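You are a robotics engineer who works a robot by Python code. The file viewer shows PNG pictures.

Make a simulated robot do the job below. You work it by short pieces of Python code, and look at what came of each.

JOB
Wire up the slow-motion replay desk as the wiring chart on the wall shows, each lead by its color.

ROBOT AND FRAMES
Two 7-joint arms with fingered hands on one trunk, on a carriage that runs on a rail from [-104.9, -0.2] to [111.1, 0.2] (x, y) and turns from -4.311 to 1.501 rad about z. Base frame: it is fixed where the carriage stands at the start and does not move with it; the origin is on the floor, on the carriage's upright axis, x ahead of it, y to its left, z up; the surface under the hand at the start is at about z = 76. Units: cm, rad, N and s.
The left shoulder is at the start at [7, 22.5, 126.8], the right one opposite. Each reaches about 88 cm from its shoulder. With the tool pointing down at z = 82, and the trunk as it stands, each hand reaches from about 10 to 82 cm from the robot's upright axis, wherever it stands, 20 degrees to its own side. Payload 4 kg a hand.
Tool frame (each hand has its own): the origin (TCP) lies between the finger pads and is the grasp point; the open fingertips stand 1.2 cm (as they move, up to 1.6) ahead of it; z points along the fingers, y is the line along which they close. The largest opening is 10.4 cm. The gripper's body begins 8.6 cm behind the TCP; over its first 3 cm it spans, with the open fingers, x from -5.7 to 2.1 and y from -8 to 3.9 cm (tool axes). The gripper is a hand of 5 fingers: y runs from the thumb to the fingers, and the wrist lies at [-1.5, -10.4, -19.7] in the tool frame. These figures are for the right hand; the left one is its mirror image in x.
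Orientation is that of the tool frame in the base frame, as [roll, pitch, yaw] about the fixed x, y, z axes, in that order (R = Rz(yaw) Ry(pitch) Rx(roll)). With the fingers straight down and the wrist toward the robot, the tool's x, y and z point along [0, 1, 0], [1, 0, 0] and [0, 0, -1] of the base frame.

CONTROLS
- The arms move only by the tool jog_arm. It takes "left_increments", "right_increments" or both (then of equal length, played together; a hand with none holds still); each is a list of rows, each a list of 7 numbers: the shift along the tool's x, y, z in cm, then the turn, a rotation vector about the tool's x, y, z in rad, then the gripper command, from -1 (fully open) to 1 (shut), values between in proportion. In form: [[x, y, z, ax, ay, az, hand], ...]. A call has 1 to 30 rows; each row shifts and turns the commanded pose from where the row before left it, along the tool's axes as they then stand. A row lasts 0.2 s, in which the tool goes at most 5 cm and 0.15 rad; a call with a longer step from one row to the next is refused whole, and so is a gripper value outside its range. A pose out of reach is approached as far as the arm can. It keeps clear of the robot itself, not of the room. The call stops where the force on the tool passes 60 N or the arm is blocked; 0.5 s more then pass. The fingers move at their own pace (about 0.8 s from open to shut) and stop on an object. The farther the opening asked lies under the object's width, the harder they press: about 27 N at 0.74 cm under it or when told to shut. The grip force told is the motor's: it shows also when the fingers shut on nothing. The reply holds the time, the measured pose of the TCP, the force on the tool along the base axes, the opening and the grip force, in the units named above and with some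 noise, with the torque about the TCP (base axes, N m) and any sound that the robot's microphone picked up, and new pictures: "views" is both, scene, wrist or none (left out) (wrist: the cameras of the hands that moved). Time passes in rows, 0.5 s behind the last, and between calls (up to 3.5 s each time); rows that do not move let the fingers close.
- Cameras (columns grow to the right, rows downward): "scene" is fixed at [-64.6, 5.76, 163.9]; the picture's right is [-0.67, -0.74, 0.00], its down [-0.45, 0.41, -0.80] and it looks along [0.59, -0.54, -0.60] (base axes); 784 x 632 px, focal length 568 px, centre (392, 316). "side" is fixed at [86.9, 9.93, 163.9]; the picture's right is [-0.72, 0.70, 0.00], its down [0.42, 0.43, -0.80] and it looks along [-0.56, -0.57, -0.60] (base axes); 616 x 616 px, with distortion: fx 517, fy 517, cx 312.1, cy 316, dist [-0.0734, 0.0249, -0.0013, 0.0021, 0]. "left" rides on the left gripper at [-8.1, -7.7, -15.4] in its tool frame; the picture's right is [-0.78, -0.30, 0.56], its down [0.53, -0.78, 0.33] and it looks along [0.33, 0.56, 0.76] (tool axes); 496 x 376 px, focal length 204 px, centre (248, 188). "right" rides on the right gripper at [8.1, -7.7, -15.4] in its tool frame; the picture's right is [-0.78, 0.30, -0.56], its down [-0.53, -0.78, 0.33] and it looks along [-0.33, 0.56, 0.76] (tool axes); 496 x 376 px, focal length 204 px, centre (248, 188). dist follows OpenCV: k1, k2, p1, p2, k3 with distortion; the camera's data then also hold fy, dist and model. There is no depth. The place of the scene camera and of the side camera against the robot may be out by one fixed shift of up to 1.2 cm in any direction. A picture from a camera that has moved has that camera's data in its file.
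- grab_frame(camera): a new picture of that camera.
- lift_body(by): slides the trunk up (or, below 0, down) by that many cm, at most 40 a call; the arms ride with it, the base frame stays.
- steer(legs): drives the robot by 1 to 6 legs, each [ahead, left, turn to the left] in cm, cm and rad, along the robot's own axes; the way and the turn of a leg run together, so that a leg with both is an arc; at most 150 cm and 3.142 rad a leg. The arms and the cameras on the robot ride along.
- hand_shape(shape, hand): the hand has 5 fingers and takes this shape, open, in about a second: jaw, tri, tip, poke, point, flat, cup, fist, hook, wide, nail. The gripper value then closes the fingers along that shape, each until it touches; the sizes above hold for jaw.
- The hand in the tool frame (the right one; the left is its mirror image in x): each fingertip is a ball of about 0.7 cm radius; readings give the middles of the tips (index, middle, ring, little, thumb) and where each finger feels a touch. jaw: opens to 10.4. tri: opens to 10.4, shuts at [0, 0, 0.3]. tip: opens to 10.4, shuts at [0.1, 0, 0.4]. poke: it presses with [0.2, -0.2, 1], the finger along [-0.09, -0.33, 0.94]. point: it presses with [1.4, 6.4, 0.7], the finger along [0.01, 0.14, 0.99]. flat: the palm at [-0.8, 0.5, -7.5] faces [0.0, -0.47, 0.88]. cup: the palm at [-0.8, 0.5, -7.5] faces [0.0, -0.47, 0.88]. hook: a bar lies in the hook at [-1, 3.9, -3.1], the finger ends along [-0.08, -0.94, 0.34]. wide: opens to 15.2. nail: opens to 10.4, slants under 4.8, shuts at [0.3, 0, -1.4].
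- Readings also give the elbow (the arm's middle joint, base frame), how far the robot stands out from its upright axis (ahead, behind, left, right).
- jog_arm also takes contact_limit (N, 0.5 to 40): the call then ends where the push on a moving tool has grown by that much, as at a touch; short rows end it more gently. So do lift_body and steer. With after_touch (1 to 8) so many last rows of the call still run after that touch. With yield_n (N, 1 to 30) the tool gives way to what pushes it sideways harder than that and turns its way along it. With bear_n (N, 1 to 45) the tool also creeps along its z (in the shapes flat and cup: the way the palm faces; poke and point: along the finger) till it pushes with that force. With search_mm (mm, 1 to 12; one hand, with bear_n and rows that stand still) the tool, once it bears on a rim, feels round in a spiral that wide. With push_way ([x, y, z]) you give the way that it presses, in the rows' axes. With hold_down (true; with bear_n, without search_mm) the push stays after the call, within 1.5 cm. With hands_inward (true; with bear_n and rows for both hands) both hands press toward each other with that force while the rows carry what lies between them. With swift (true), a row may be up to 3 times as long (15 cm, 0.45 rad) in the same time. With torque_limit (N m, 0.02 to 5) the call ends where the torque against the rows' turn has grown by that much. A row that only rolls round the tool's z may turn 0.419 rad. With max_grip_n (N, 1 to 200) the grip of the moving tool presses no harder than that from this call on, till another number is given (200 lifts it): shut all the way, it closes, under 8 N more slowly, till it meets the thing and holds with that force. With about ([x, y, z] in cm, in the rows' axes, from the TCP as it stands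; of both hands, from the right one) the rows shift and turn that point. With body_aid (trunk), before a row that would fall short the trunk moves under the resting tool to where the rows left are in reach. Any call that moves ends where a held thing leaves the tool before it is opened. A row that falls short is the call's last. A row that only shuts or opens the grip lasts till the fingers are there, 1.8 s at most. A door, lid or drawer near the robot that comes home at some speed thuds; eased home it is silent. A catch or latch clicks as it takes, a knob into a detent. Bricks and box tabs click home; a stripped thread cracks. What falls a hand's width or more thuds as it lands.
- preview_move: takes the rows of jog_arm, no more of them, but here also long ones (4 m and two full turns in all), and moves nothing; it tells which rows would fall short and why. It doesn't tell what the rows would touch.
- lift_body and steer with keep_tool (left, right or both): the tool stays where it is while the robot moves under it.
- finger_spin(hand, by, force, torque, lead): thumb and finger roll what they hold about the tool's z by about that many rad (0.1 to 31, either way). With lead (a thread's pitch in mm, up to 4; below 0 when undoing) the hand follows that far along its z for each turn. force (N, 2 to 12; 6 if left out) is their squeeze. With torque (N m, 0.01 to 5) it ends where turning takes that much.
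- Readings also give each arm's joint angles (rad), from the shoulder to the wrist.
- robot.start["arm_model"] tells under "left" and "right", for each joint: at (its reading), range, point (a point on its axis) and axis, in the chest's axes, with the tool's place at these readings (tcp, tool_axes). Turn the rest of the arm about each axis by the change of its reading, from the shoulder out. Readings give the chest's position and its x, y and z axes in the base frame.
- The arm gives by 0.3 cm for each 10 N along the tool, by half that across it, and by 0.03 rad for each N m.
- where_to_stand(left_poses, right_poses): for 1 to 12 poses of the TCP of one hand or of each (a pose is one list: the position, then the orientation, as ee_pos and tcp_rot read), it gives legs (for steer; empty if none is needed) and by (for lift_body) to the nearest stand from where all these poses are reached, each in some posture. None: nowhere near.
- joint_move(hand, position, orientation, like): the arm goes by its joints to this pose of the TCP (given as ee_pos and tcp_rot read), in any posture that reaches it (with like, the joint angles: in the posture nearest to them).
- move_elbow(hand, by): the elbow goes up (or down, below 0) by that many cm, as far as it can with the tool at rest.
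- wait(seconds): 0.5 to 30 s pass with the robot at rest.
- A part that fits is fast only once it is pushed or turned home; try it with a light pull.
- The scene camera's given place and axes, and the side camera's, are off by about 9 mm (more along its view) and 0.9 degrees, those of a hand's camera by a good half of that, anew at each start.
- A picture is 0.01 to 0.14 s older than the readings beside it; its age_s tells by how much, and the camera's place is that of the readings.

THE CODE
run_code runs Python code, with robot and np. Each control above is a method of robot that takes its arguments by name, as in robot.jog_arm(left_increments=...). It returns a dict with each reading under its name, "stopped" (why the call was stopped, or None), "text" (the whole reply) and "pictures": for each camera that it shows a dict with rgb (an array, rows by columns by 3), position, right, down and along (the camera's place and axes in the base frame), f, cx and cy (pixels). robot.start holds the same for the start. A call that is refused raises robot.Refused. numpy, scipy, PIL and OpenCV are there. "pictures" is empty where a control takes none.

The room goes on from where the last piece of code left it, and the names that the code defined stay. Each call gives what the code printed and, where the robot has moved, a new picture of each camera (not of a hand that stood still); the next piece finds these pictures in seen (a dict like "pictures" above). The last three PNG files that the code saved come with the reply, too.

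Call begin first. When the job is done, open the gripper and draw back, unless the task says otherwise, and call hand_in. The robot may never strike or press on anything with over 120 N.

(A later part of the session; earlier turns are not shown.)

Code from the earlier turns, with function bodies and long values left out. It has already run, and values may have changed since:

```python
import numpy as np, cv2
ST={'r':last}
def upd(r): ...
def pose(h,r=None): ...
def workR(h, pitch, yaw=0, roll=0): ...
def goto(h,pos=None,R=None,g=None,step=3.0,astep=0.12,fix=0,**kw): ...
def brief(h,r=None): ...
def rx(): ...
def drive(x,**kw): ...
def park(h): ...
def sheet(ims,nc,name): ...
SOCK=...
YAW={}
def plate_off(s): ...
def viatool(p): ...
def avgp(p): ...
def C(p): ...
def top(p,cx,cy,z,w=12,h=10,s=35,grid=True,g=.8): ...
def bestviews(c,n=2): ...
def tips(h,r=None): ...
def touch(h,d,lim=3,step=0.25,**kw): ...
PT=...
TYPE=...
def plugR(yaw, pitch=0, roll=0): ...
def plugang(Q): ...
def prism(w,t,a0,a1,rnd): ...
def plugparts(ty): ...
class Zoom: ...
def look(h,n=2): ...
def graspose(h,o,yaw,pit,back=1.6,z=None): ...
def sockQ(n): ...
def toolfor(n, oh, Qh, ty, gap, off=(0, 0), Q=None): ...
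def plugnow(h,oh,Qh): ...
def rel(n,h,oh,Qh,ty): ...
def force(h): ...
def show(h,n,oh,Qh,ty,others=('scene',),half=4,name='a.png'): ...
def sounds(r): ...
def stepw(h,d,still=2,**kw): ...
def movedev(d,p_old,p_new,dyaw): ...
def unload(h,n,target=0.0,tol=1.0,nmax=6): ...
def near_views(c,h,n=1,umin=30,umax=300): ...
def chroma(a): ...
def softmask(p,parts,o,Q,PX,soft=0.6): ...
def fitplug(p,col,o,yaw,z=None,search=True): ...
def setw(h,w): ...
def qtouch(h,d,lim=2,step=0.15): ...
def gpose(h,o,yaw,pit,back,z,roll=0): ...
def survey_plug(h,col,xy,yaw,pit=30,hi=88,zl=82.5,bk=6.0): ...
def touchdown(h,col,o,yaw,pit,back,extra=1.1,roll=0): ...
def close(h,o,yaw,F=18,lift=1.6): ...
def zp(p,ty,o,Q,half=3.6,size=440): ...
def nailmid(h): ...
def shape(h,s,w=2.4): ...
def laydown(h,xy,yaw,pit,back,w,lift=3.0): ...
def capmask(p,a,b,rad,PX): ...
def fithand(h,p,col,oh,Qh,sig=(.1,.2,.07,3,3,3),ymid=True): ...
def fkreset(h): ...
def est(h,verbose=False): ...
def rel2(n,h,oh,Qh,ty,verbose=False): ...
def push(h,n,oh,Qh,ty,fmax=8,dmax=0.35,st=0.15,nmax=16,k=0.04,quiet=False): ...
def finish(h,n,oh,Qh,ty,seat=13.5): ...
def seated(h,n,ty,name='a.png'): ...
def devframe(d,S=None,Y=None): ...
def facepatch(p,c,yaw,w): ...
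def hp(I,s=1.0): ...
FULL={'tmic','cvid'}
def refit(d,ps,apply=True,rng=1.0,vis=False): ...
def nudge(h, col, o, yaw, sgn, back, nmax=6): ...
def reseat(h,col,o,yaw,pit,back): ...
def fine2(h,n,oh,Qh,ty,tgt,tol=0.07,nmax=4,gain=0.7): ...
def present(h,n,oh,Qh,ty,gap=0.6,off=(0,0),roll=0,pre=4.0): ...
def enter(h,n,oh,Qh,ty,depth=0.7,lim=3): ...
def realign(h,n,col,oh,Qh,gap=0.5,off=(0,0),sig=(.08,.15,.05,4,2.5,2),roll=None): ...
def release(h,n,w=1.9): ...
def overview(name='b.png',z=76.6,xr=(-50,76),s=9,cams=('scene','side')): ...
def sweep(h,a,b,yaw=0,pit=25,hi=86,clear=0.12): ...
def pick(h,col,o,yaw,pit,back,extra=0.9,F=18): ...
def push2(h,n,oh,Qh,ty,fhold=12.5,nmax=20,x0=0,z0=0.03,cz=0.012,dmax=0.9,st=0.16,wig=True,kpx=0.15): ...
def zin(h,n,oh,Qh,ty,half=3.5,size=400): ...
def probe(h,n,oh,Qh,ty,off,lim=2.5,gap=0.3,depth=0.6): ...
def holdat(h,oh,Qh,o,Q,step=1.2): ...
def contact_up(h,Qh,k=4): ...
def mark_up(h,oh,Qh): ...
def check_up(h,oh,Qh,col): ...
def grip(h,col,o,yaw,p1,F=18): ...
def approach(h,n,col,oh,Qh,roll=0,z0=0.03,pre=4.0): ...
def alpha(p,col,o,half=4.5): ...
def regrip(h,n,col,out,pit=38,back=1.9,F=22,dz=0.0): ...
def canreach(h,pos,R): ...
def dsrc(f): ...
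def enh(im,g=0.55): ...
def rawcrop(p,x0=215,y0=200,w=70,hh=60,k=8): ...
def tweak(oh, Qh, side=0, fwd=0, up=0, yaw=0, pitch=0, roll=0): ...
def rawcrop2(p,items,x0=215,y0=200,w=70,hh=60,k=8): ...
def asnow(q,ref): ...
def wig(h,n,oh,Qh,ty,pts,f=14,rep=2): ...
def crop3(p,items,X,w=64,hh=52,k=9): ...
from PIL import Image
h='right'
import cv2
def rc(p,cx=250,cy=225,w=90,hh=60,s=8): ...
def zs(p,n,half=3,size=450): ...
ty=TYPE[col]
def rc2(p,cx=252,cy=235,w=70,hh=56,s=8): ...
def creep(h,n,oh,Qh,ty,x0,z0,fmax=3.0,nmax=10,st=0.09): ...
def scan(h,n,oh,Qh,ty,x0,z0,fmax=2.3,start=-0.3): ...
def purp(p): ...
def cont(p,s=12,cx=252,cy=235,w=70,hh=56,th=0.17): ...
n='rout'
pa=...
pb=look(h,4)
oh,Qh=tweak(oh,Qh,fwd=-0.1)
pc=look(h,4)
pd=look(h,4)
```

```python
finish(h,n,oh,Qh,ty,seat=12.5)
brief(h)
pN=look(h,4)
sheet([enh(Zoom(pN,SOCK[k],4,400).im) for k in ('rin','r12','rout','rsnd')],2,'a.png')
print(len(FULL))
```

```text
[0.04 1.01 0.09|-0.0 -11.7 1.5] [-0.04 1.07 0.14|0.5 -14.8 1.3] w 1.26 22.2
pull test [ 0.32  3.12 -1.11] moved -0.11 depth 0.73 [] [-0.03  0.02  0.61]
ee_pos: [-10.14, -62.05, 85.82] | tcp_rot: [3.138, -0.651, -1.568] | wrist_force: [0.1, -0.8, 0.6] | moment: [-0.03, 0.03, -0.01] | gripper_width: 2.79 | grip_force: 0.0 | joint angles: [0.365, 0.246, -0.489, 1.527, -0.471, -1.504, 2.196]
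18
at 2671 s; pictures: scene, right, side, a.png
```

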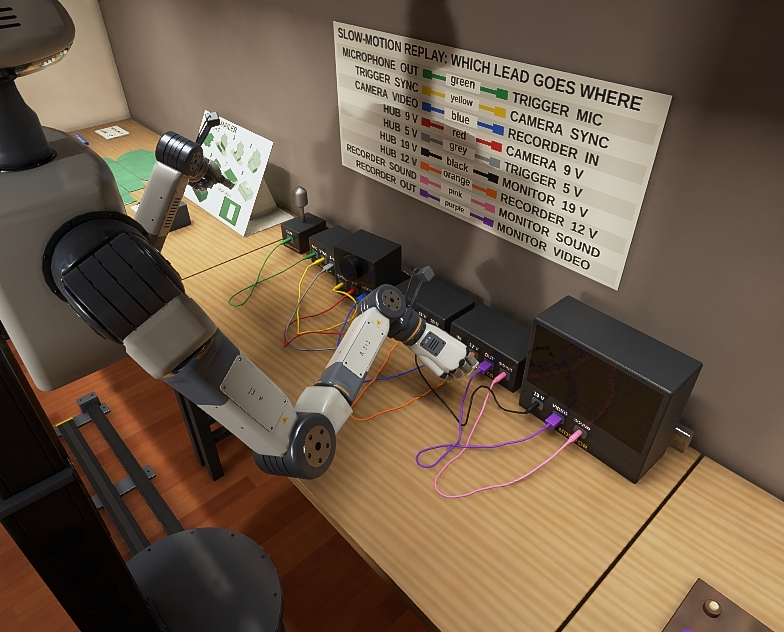

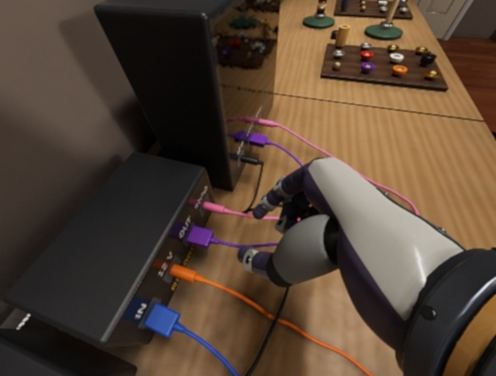

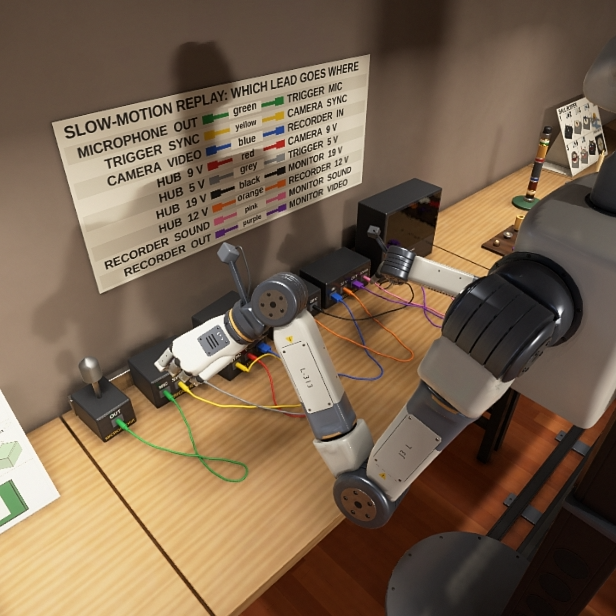

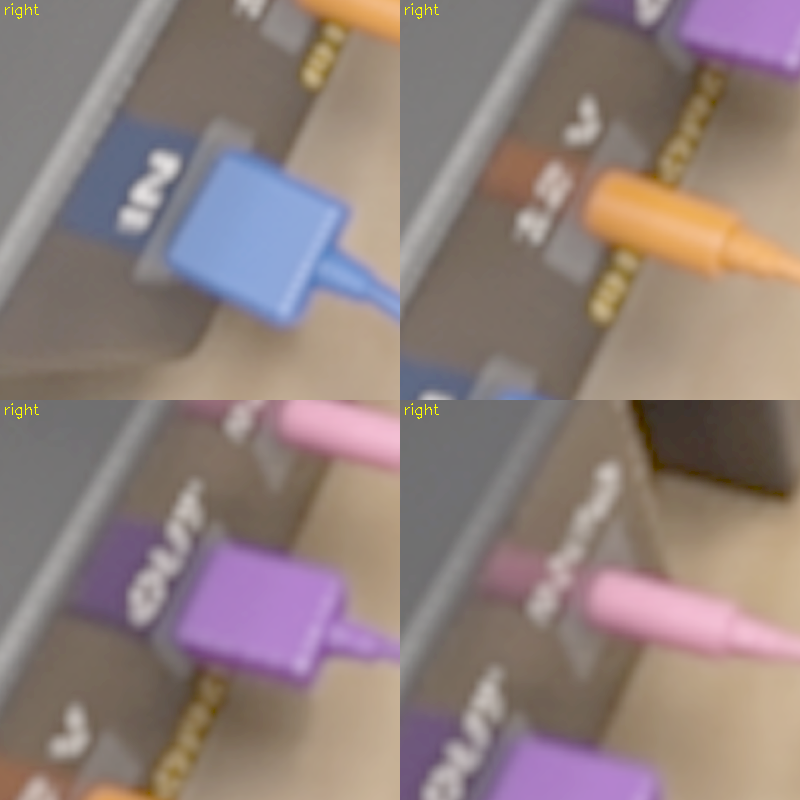

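```python
print({k:np.round(v,1).tolist() for k,v in SOCK.items()}); print({k:round(v,1) for k,v in YAW.items()})
INS={}
def zz(p,k,half=2.6,size=330):
    Qs=sockQ(k); z=Zoom(p,SOCK[k]-Qs[:,1]*1.0,half,size); im=enh(z.im).copy()
    cv2.putText(im,k,(5,size-8),0,0.7,(0,255,255),2); return im
h='right'
goto(h,(-6,-64.5,86),workR(h,24,0),step=1.2,astep=0.05,contact_limit=5)
INS['rec']=look(h,6)
goto(h,(-6,-57,87),workR(h,30,0),step=1.5)
drive(2)
goto(h,(-34,-57,87),workR(h,30,0),step=2)
goto(h,(-34,-60.5,86),workR(h,28,0),step=1,contact_limit=5)
INS['mon']=look(h,6)
goto(h,(-33,-55,88),workR(h,30,0),step=1.5)
sheet([zz(INS['rec'],k) for k in ('rin','r12','rout','rsnd')]+[zz(INS['mon'],k) for k in ('m19','mvid','msnd')],4,'a.png')
```

```text
{'mic': [65.6, -70.0, 79.8], 'tmic': [53.5, -70.5, 79.8], 'tsync': [49.5, -70.5, 79.8], 't5': [45.4, -70.5, 79.8], 'csync': [36.1, -66.6, 79.8], 'c9': [32.0, -67.3, 79.8], 'cvid': [27.8, -67.9, 79.8], 'h5': [18.5, -70.4, 79.8], 'h9': [14.6, -70.4, 79.8], 'h12': [10.6, -70.5, 79.8], 'h19': [6.6, -70.5, 79.8], 'rin': [-1.0, -70.5, 79.8], 'r12': [-5.4, -70.5, 79.7], 'rout': [-9.8, -70.5, 79.7], 'rsnd': [-14.2, -70.5, 79.8], 'm19': [-24.2, -68.6, 79.7], 'mvid': [-29.2, -68.5, 79.8], 'msnd': [-34.2, -68.4, 79.7]}
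{'trig': np.float64(0.3), 'cam': np.float64(8.6), 'hub': np.float64(0.5), 'rec': np.float64(0.1), 'mon': np.float64(-1.2), 'mic': np.float64(5.6)}
at 2683 s; pictures: scene, right, left, side, a.png
```

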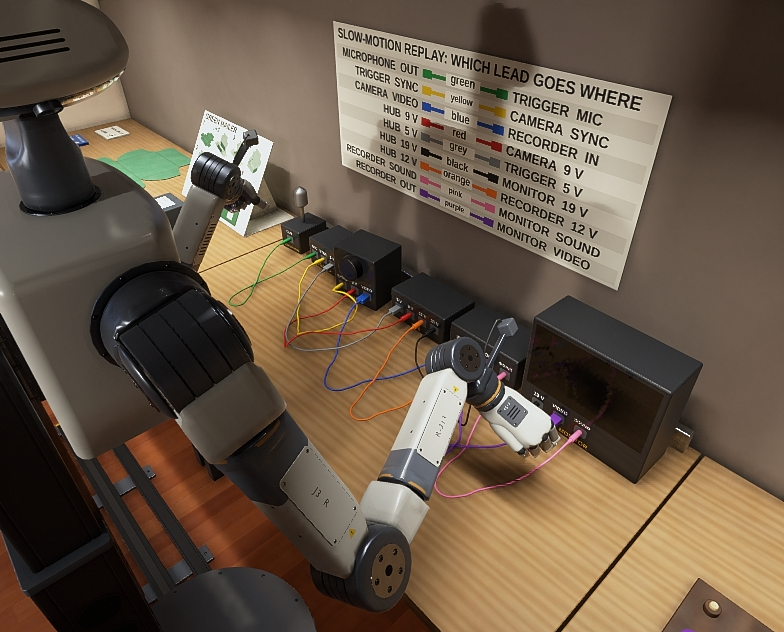

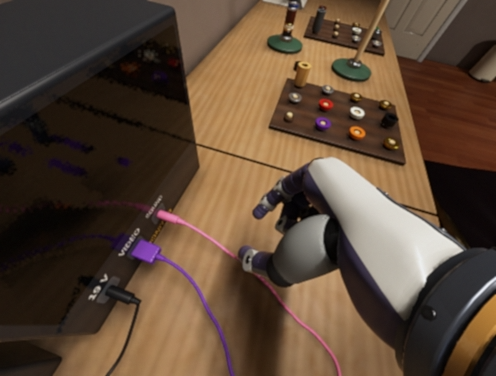

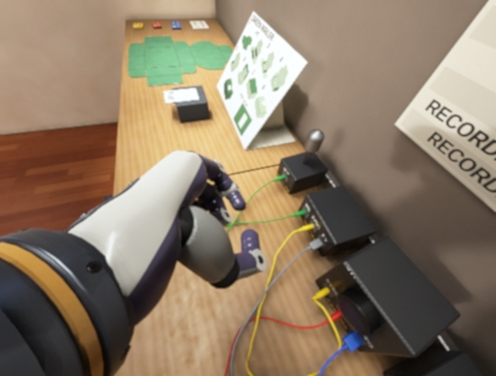

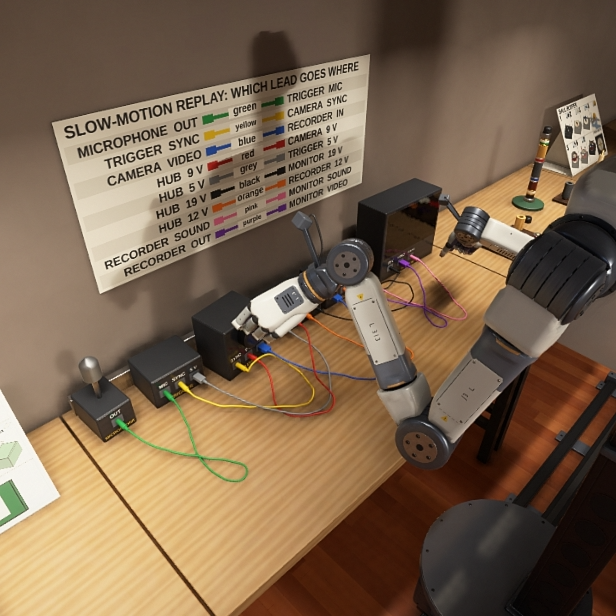

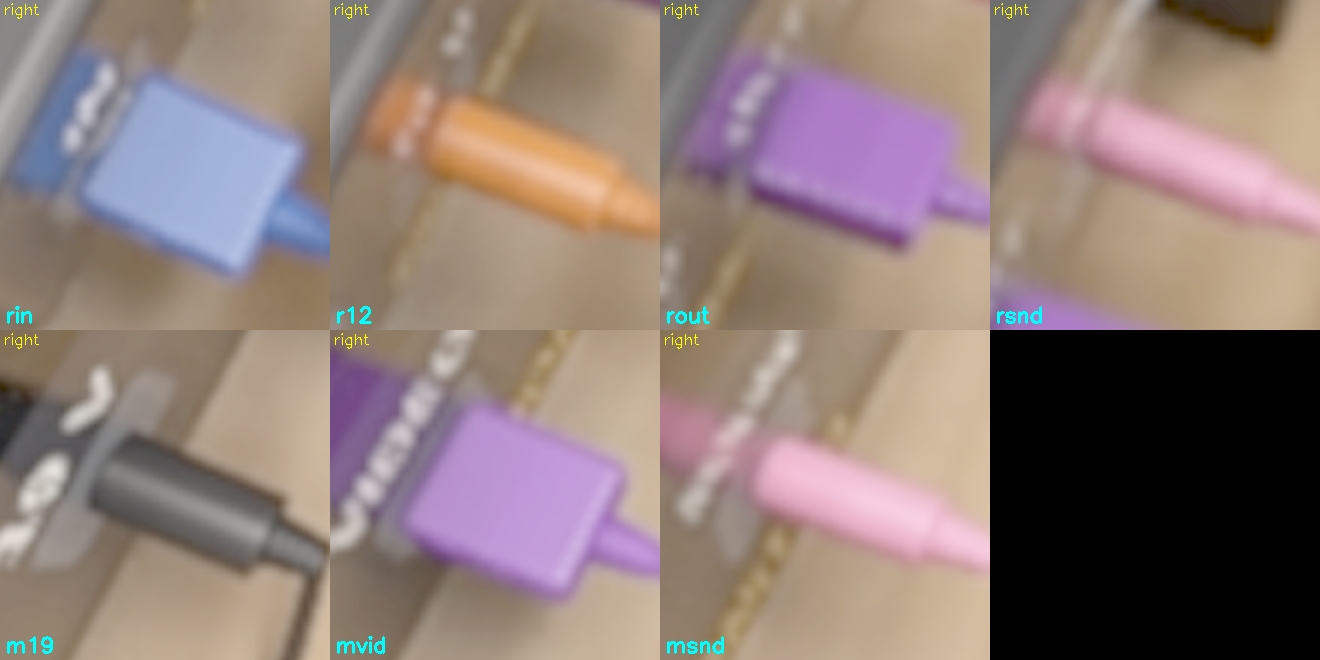

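```python
park('right')
h='left'
drive(-10)
goto(h,(18,-54,92),workR(h,28,0),step=2.5)
goto(h,(17,-63,87),workR(h,22,0),step=1.2,astep=0.05,contact_limit=5)
INS['hub']=look(h,6)
goto(h,(18,-53,92),workR(h,28,0),step=2)
drive(6)
goto(h,(38,-56,88),workR(h,24,0),step=1.2,astep=0.05,contact_limit=5)
INS['cam']=look(h,6)
goto(h,(38,-53,92),workR(h,28,0),step=2)
drive(22)
goto(h,(54,-56,89),workR(h,24,0),step=1.5)
goto(h,(54,-63,87),workR(h,22,0),step=1.2,astep=0.05,contact_limit=5)
INS['trig']=look(h,6)
goto(h,(54,-56,89),workR(h,24,0),step=1.5)
drive(33)
goto(h,(67,-62,86),workR(h,22,0),step=1.2,astep=0.05,contact_limit=5)
INS['mic']=look(h,6)
goto(h,(65,-54,91),workR(h,28,0),step=1.5)
sheet([zz(INS['hub'],k) for k in ('h5','h9','h12','h19')]+[zz(INS['cam'],k) for k in ('csync','c9','cvid')]+[zz(INS['mic'],'mic')]+[zz(INS['trig'],k,3.2) for k in ('tmic','tsync','t5')],4,'a.png')
```

```text
at 2718 s; pictures: scene, right, left, side, a.png
```

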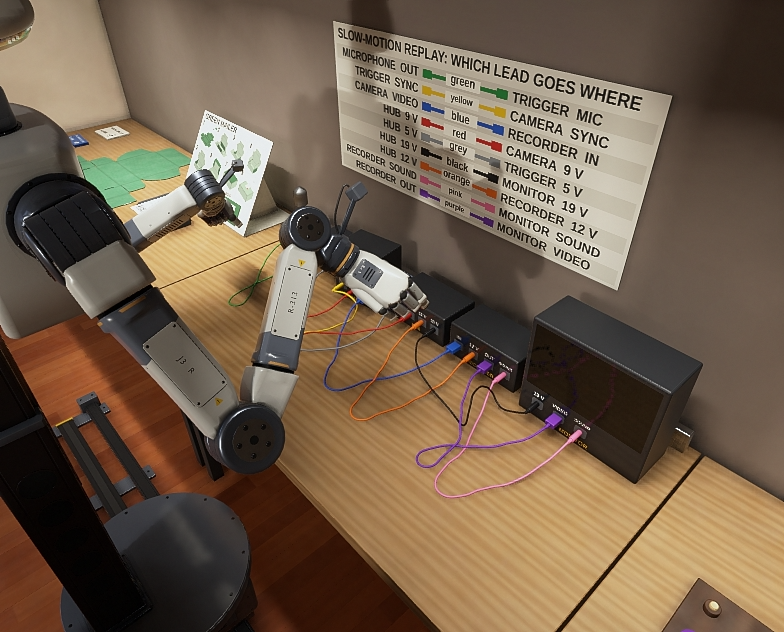

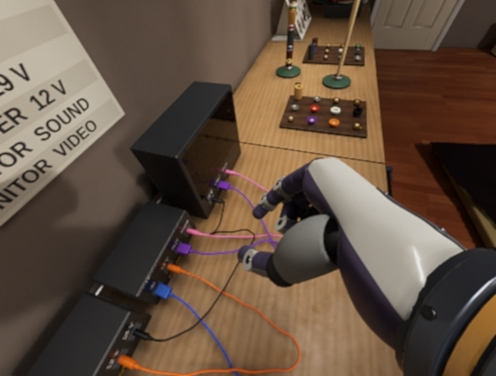

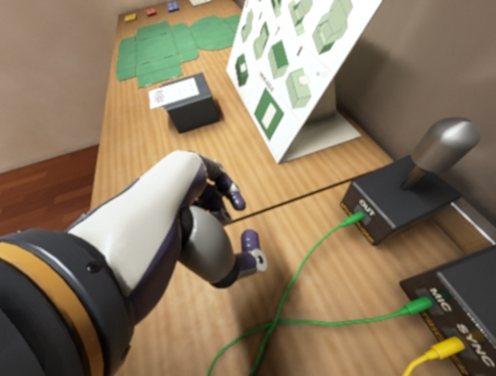

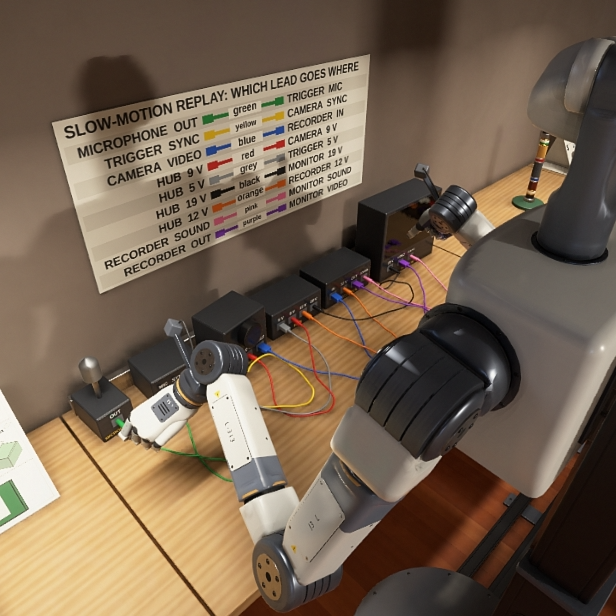

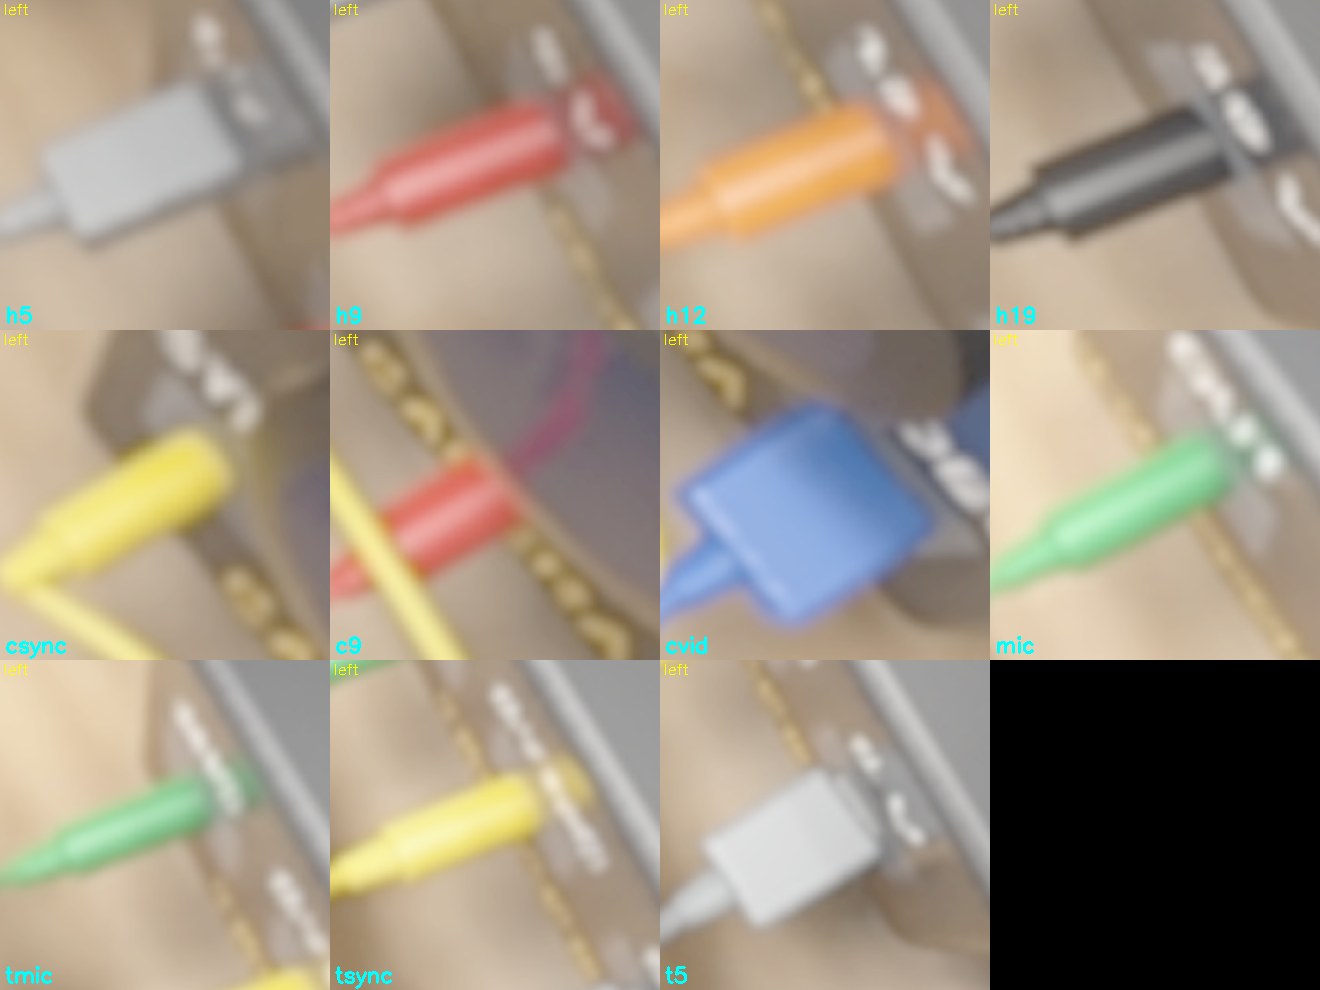

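```python
h='left'
drive(20)
goto(h,(52,-56,88),workR(h,24,0),step=1.5)
goto(h,(52,-64,83.5),workR(h,22,0),step=1.0,astep=0.05,contact_limit=4)
INS['t5']=look(h,8)
goto(h,(52,-54,90),workR(h,30,0),step=1.5)
drive(6)
goto(h,(38,-50,84),workR(h,48,0),step=1.2,astep=0.06,contact_limit=4)
INS['c9']=look(h,8)
goto(h,(38,-50,92),workR(h,30,0),step=1.5)
drive(-7)
goto(h,(25.1,-56,88),workR(h,24,0),step=1.2,contact_limit=4)
sheet([zz(INS['t5'],'t5',2.6,500),zz(INS['c9'],'c9',4,500)],2,'a.png')
Image.fromarray(cv2.resize(INS['c9']['rgb'],None,fx=2,fy=2,interpolation=cv2.INTER_CUBIC)).save('b.png')
```

```text
goto off by 0.5 0.006
at 2740 s; pictures: scene, right, left, side, a.png, b.png
```

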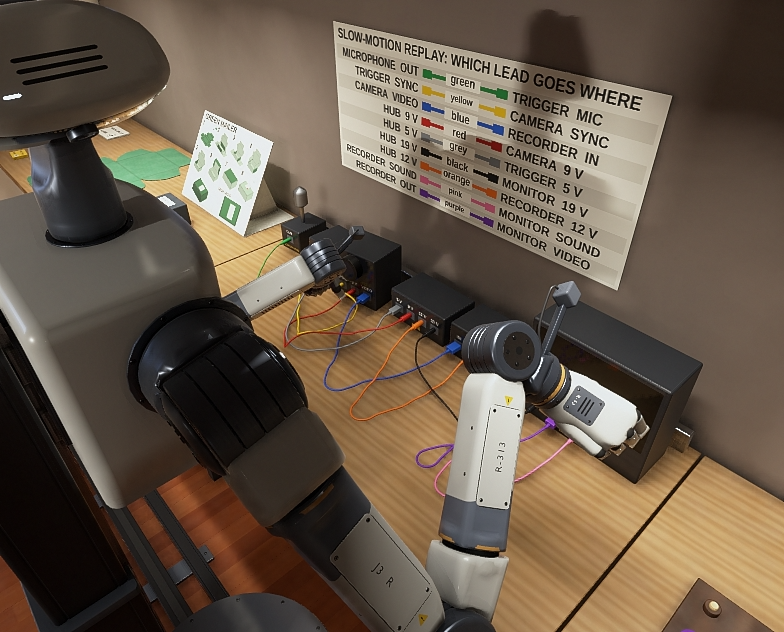

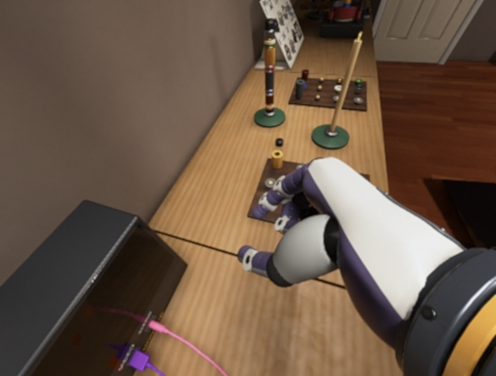

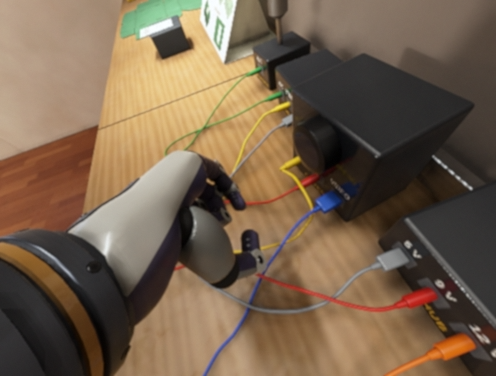

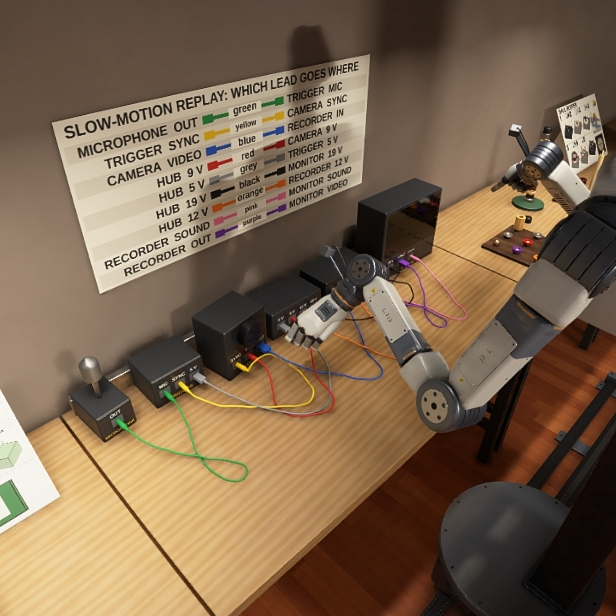

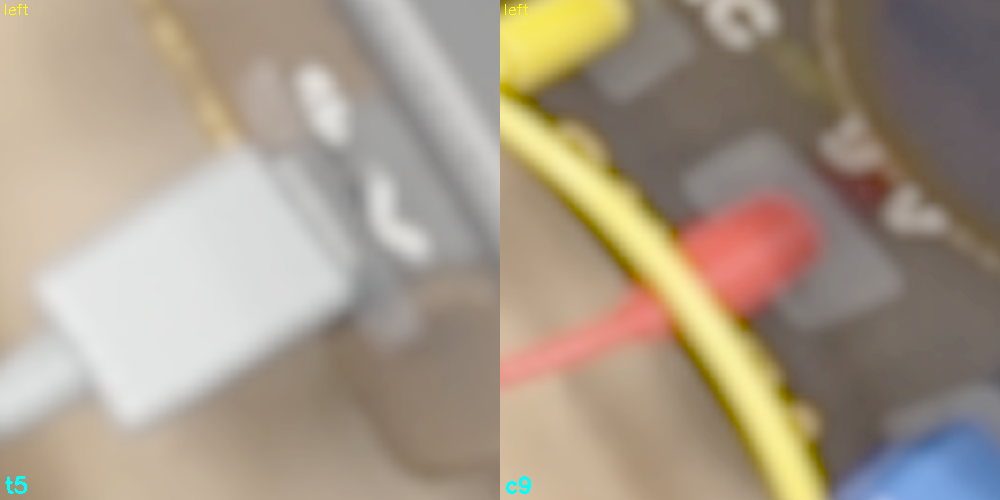

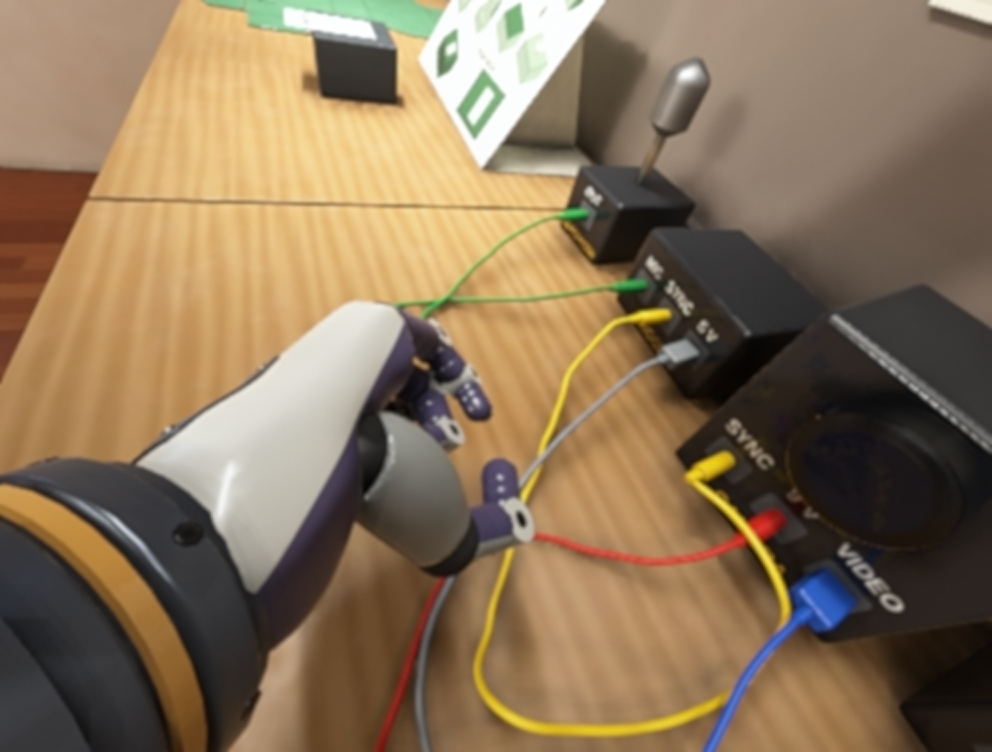

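```python
drive(-11)
goto(h,(21.5,-63.5,85),workR(h,22,0),step=1.0,astep=0.05,contact_limit=4)
INS['h5']=look(h,8)
goto(h,(20,-54,91),workR(h,28,0),step=1.5)
sheet([zz(INS['t5'],'t5',2.6,500),zz(INS['h5'],'h5',2.6,500)],2,'a.png')
print(dsrc(regrip)); print(dsrc(push)); print(dsrc(unload)); print(PT[TYPE['grey']])
```

```text
TYPE col [] =>ty; sockQ + NULL n () =>Qs; SOCK n [] Qs None None 1 [] out * - =>o; YAW DOF n [] [] =>yw; setw + NULL h PT ty [] 'w' [] 0.9 + () gpose + NULL h, o yw, pit back SOCK n [] 2 [] 0.05 + dz + () =>('t', 'R'); goto + NULL h, t (0, 0, 3.5) + Qs None None 1 [] 3.5 * - R 1.5 ('step',) () goto + NULL h, t (0, 0, 1.6) + Qs None None 1 [] 0.8 * - R 0.7 ('step',) () fine + NULL h, t (0, 0, 1.6) + Qs None None 1 [] 0.8 * - R 2 0.15 ('n', 'tol') () goto + NULL h, t R 0.4 3 ('step', 'contact_limit') () =>r; R T o, t - @ =>('oh', 'R'); T Qs @ =>Qh; fkreset + NULL h () print + NULL 'at' fine2 + NULL h, n oh Qh ty 0 PT ty [] 'pl' [] out - 0 () ST 'r' [] get + NULL|self h '_touch' + () () jog + NULL h (0, 0, 0, 0, 0, 0, 1.0) 2 * 6 ('max_grip_n',) () unload + NULL h, n 1.2 3 ('tol', 'nmax') () 12 F for =>f; jog + NULL h (0, 0, 0, 0, 0, 0, 1.0) 3 * f ('max_grip_n',) () =>r; print + NULL r, h '_gripper_width' + [] r, h '_grip_force' + [] r get + NULL|self h '_touch' + () Qs T force + NULL h () @ () oh Qh ret
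sockQ + NULL n () =>('Qs', 'Qs'); T force + NULL h () @ =>F; =>snd; =>log; range + NULL nmax () for =>i; np array + NULL|self F 0 [] 0 F 2 [] () =>lat; np sign + NULL|self lat () np maximum + NULL|self abs + NULL lat () 0.4 - 0 () * =>lat; np clip + NULL|self lat k * -0.1 0.1 () =>d; abs + NULL lat () max + NULL|self () 2 bool(<) if st st 0.4 * d 1 =>None; stepw + NULL h, Qs d @ 3 () =>r; Qs T force + NULL h () @ =>F; sounds + NULL r () =>s; snd s += =>snd; rel2 + NULL n, h oh, Qh ty () =>e; log append + NULL|self '[%.2f %.2f %.2f|%.1f %.1f %.1f]%s' e F s if s '' () % () r 'stopped' [] if F 1 [] neg fmax bool(>) if e 1 [] PT ty [] 'pl' [] dmax + bool(>) if s if print + NULL ' ' join + NULL|self log () 'w' r h '_gripper_width' + [] r h '_grip_force' + [] () snd ret
sockQ + NULL n () =>Qs; range + NULL nmax () for =>i; Qs T force + NULL h () @ =>('F', 'F'); np array + NULL|self 0 target 0 () - =>E; np abs + NULL|self E () max + NULL|self () tol bool(<) if stepw + NULL h, Qs np clip + NULL|self E np array + NULL|self (0.02, 0.035, 0.02) () * -0.25 0.25 () @ 3 () Qs T force + NULL h () @ ret
{'w': 1.5, 't': 1.05, 'L': 2.6, 'pw': 1.2, 'pt': 0.45, 'pl': 0.95, 'rnd': False}
at 2748 s; pictures: scene, right, left, side, a.png
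```

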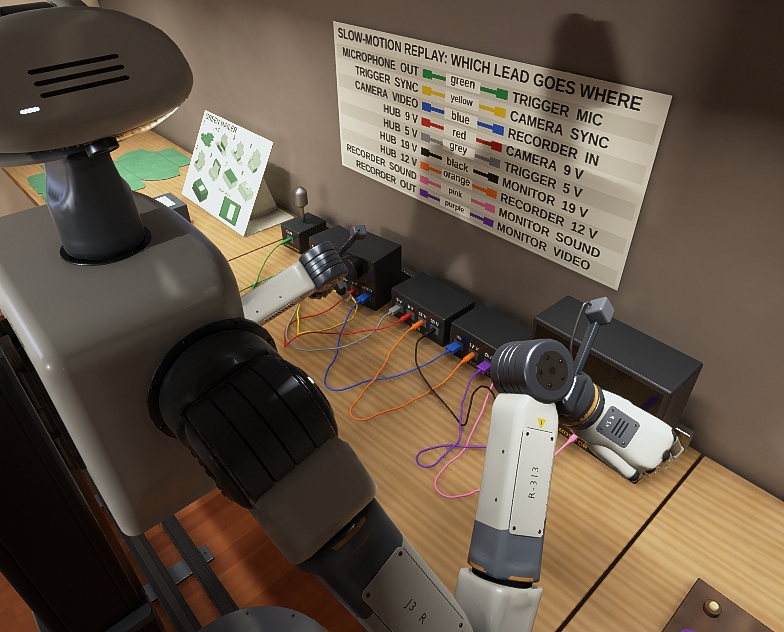

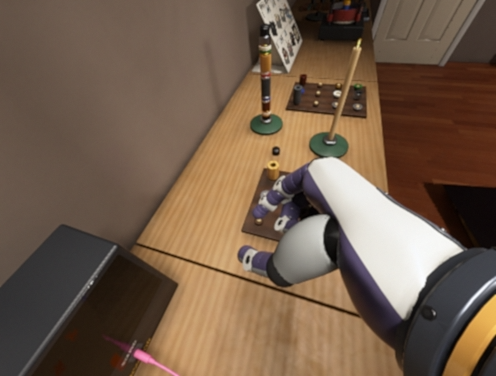

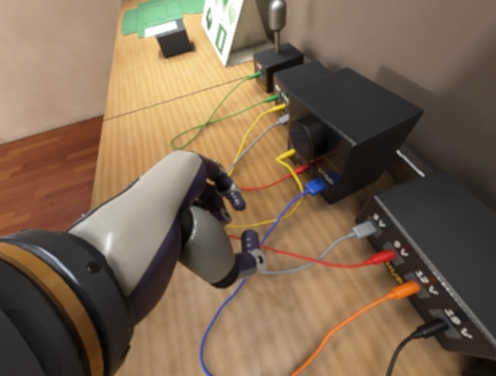

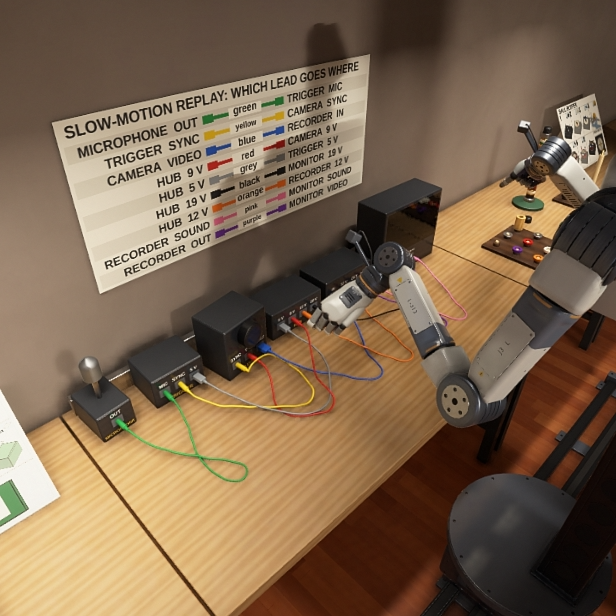

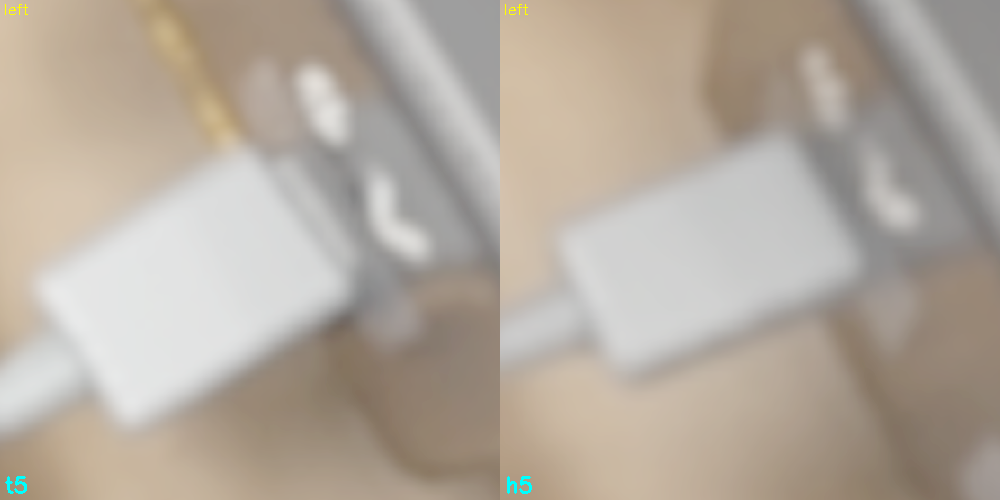

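```python
park('left'); print(pose('left')[0],pose('right')[0])
drive(40); r=drive(72); print(r['stopped'],rx())
h='right'; n='t5'; col='grey'; ty=TYPE[col]
shape(h,'tip',2.4)
goto(h,(45.4,-54,92),workR(h,37,0),step=2.5)
goto(h,(45.4,-60,85),workR(h,37,0),step=1.2,contact_limit=4)
upd(robot.wait(seconds=0.5)); pa=look(h,6); brief(h)
Qs=sockQ(n)
z=Zoom(pa,SOCK[n]-Qs[:,1],3.2,600); z.im=enh(z.im); z.sock(n).plug(ty,SOCK[n]-Qs[:,1]*0.35,plugR(YAW['trig'])); Image.fromarray(z.im).save('a.png')
```

```text
[ 28.89 -50.02 105.91] [-50.46 -50.15 106.08]
None 72.08
ee_pos: [45.41, -60.05, 85.1] | tcp_rot: [-3.138, -0.642, -1.578] | wrist_force: [0.0, 0.1, 0.4] | mean force: [0.16, -0.26, 0.28] | moment: [0.03, 0.01, -0.01] | gripper_width: 2.79 | grip_force: 0.0 | joint angles: [0.311, 0.246, -0.487, 1.585, -0.492, -1.536, 2.21]
at 2764 s; pictures: scene, right, left, side, a.png
```

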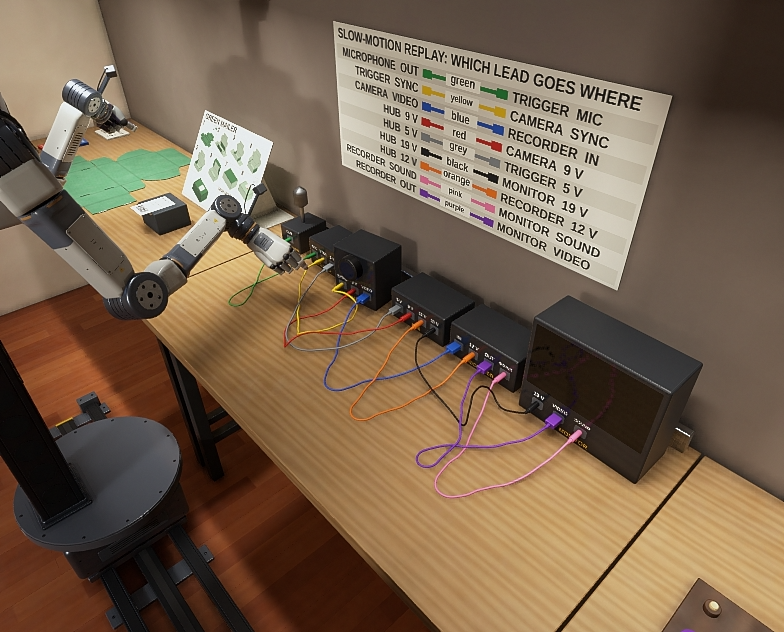

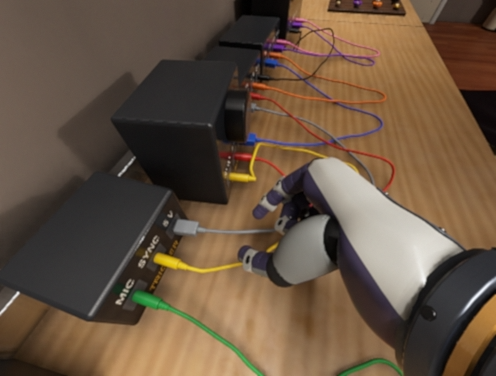

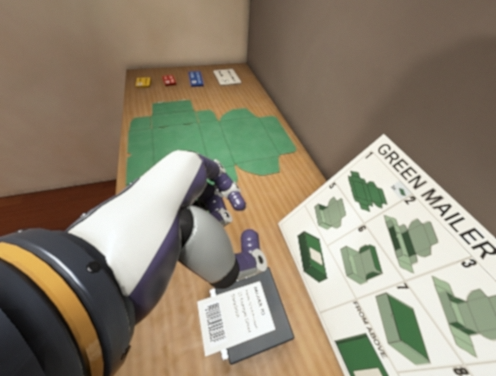

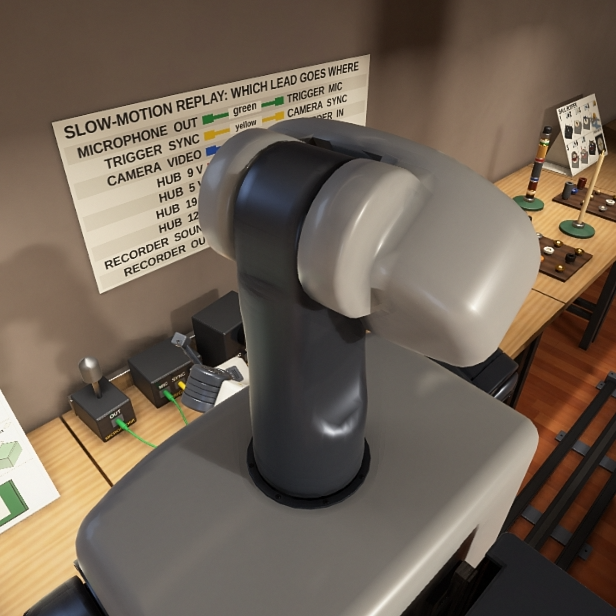

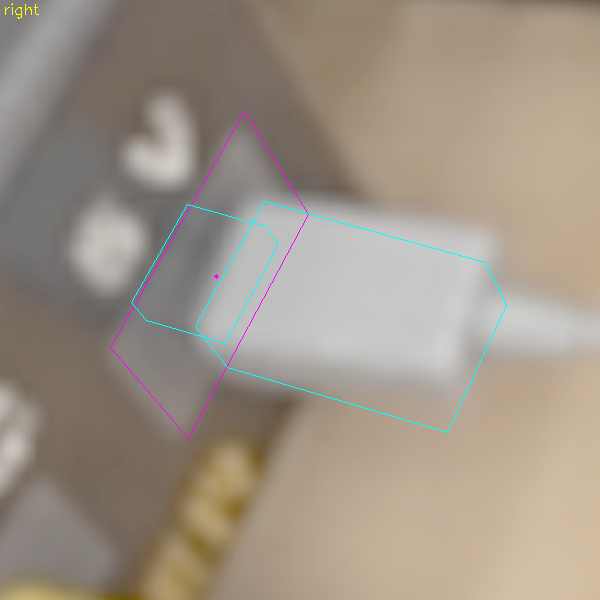

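```python
oh,Qh=regrip(h,n,col,0.3,pit=37,back=1.5,F=22,dz=0.1)
brief(h); print(ST['r']['right_fingertips'][0],ST['r']['right_fingertips'][4])
pb=look(h,5)
sheet([rc2(pb),zin(h,n,oh,Qh,ty,3,448)],2,'a.png')
```

```text
at [-0.05  0.68 -0.02] None
1.05 21.9 [[0.11, 1.13, 0.37], None, None, None, [0.06, -0.63, 0.28]] [-0.2  -0.3   0.31]
ee_pos: [45.4, -68.55, 80.21] | tcp_rot: [3.138, -0.65, -1.563] | wrist_force: [-0.2, 0.2, 0.5] | mean force: [-0.2, 0.3, 0.31] | moment: [0.04, 0.01, 0.02] | gripper_width: 1.05 | grip_force: 21.9 | touch: [[0.11, 1.13, 0.37], -, -, -, [0.06, -0.63, 0.28]] | joint angles: [0.529, 0.143, -0.504, 1.077, -0.511, -1.276, 2.311]
[0.09, 1.4, 0.37] [-0.04, -1.09, 0.29]
at 2775 s; pictures: scene, right, side, a.png
```

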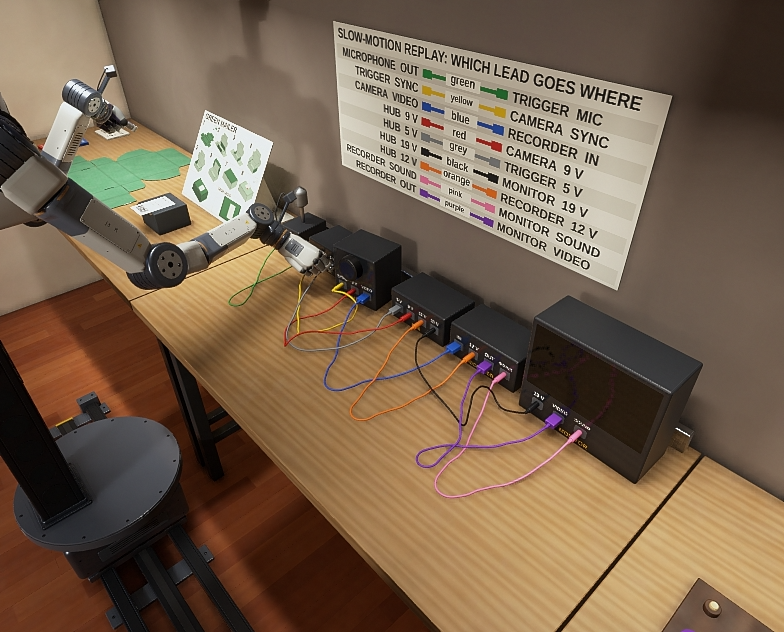

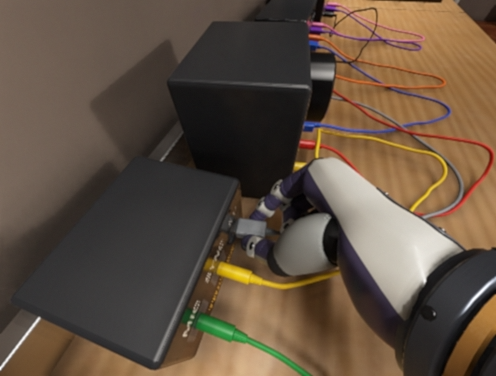

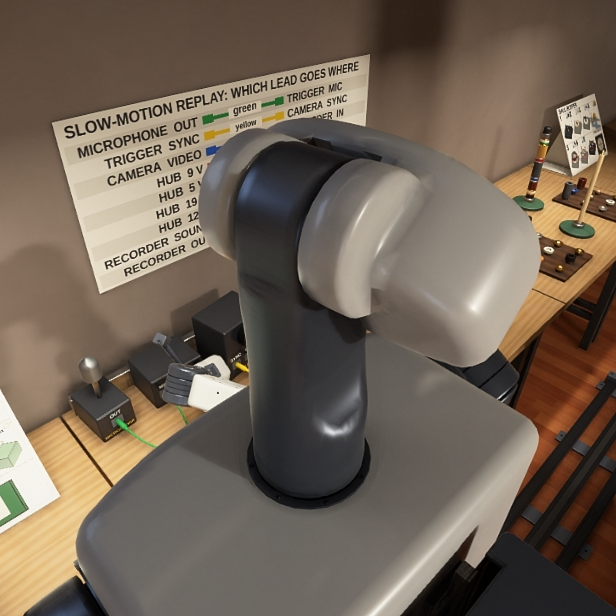

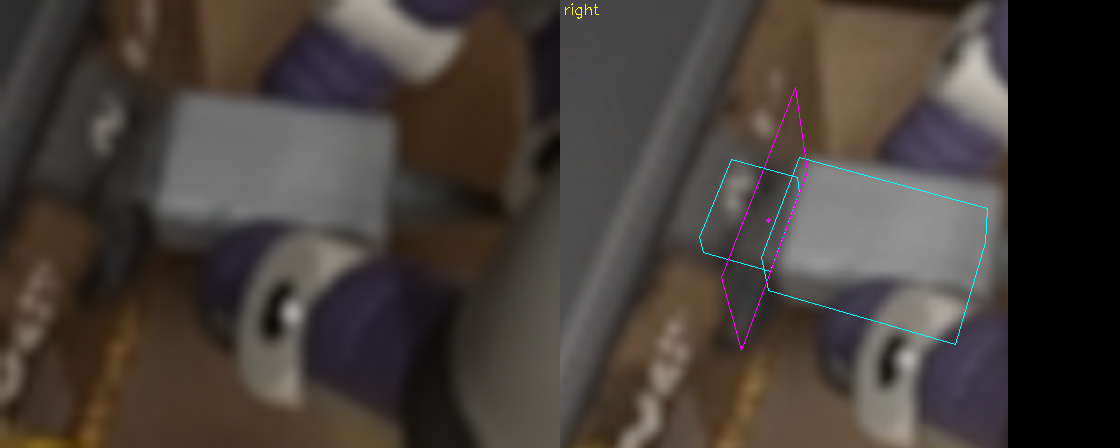

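```python
oh,Qh=tweak(oh,Qh,side=-0.22)
Qs=sockQ(n)
for k in range(5):
    e=rel2(n,h,oh,Qh,ty)
    if e[0]>-0.02: break
    r=stepw(h,Qs@np.array([0.09,0.03,0]),3); F=Qs.T@force(h)
    print(rel2(n,h,oh,Qh,ty).round(2),F.round(1),sounds(r),r['right_touch'][0],r['right_touch'][4])
    if abs(F[0])>4: break
pc=look(h,5)
sheet([rc2(pb),rc2(pc)],2,'a.png')
```

```text
[-0.17  0.72  0.  ] [-0.7 -1.9 -0. ] [] [0.05, 1.13, 0.51] [0.04, -0.64, 0.31]
[-0.18  0.69 -0.01] [-0.6 -2.5  0.3] [] [0.03, 1.1, 0.37] [0.14, -0.71, 0.31]
[-0.08  0.61 -0.  ] [-1.6 -3.9  0. ] [] [0.11, 1.12, 0.44] [0.08, -0.53, 0.3]
[-0.01  0.69 -0.09] [-2.7 -4.7 -0.4] [] [0.05, 1.09, 0.33] [0.17, -0.57, 0.38]
at 2779 s; pictures: scene, side, a.png
```

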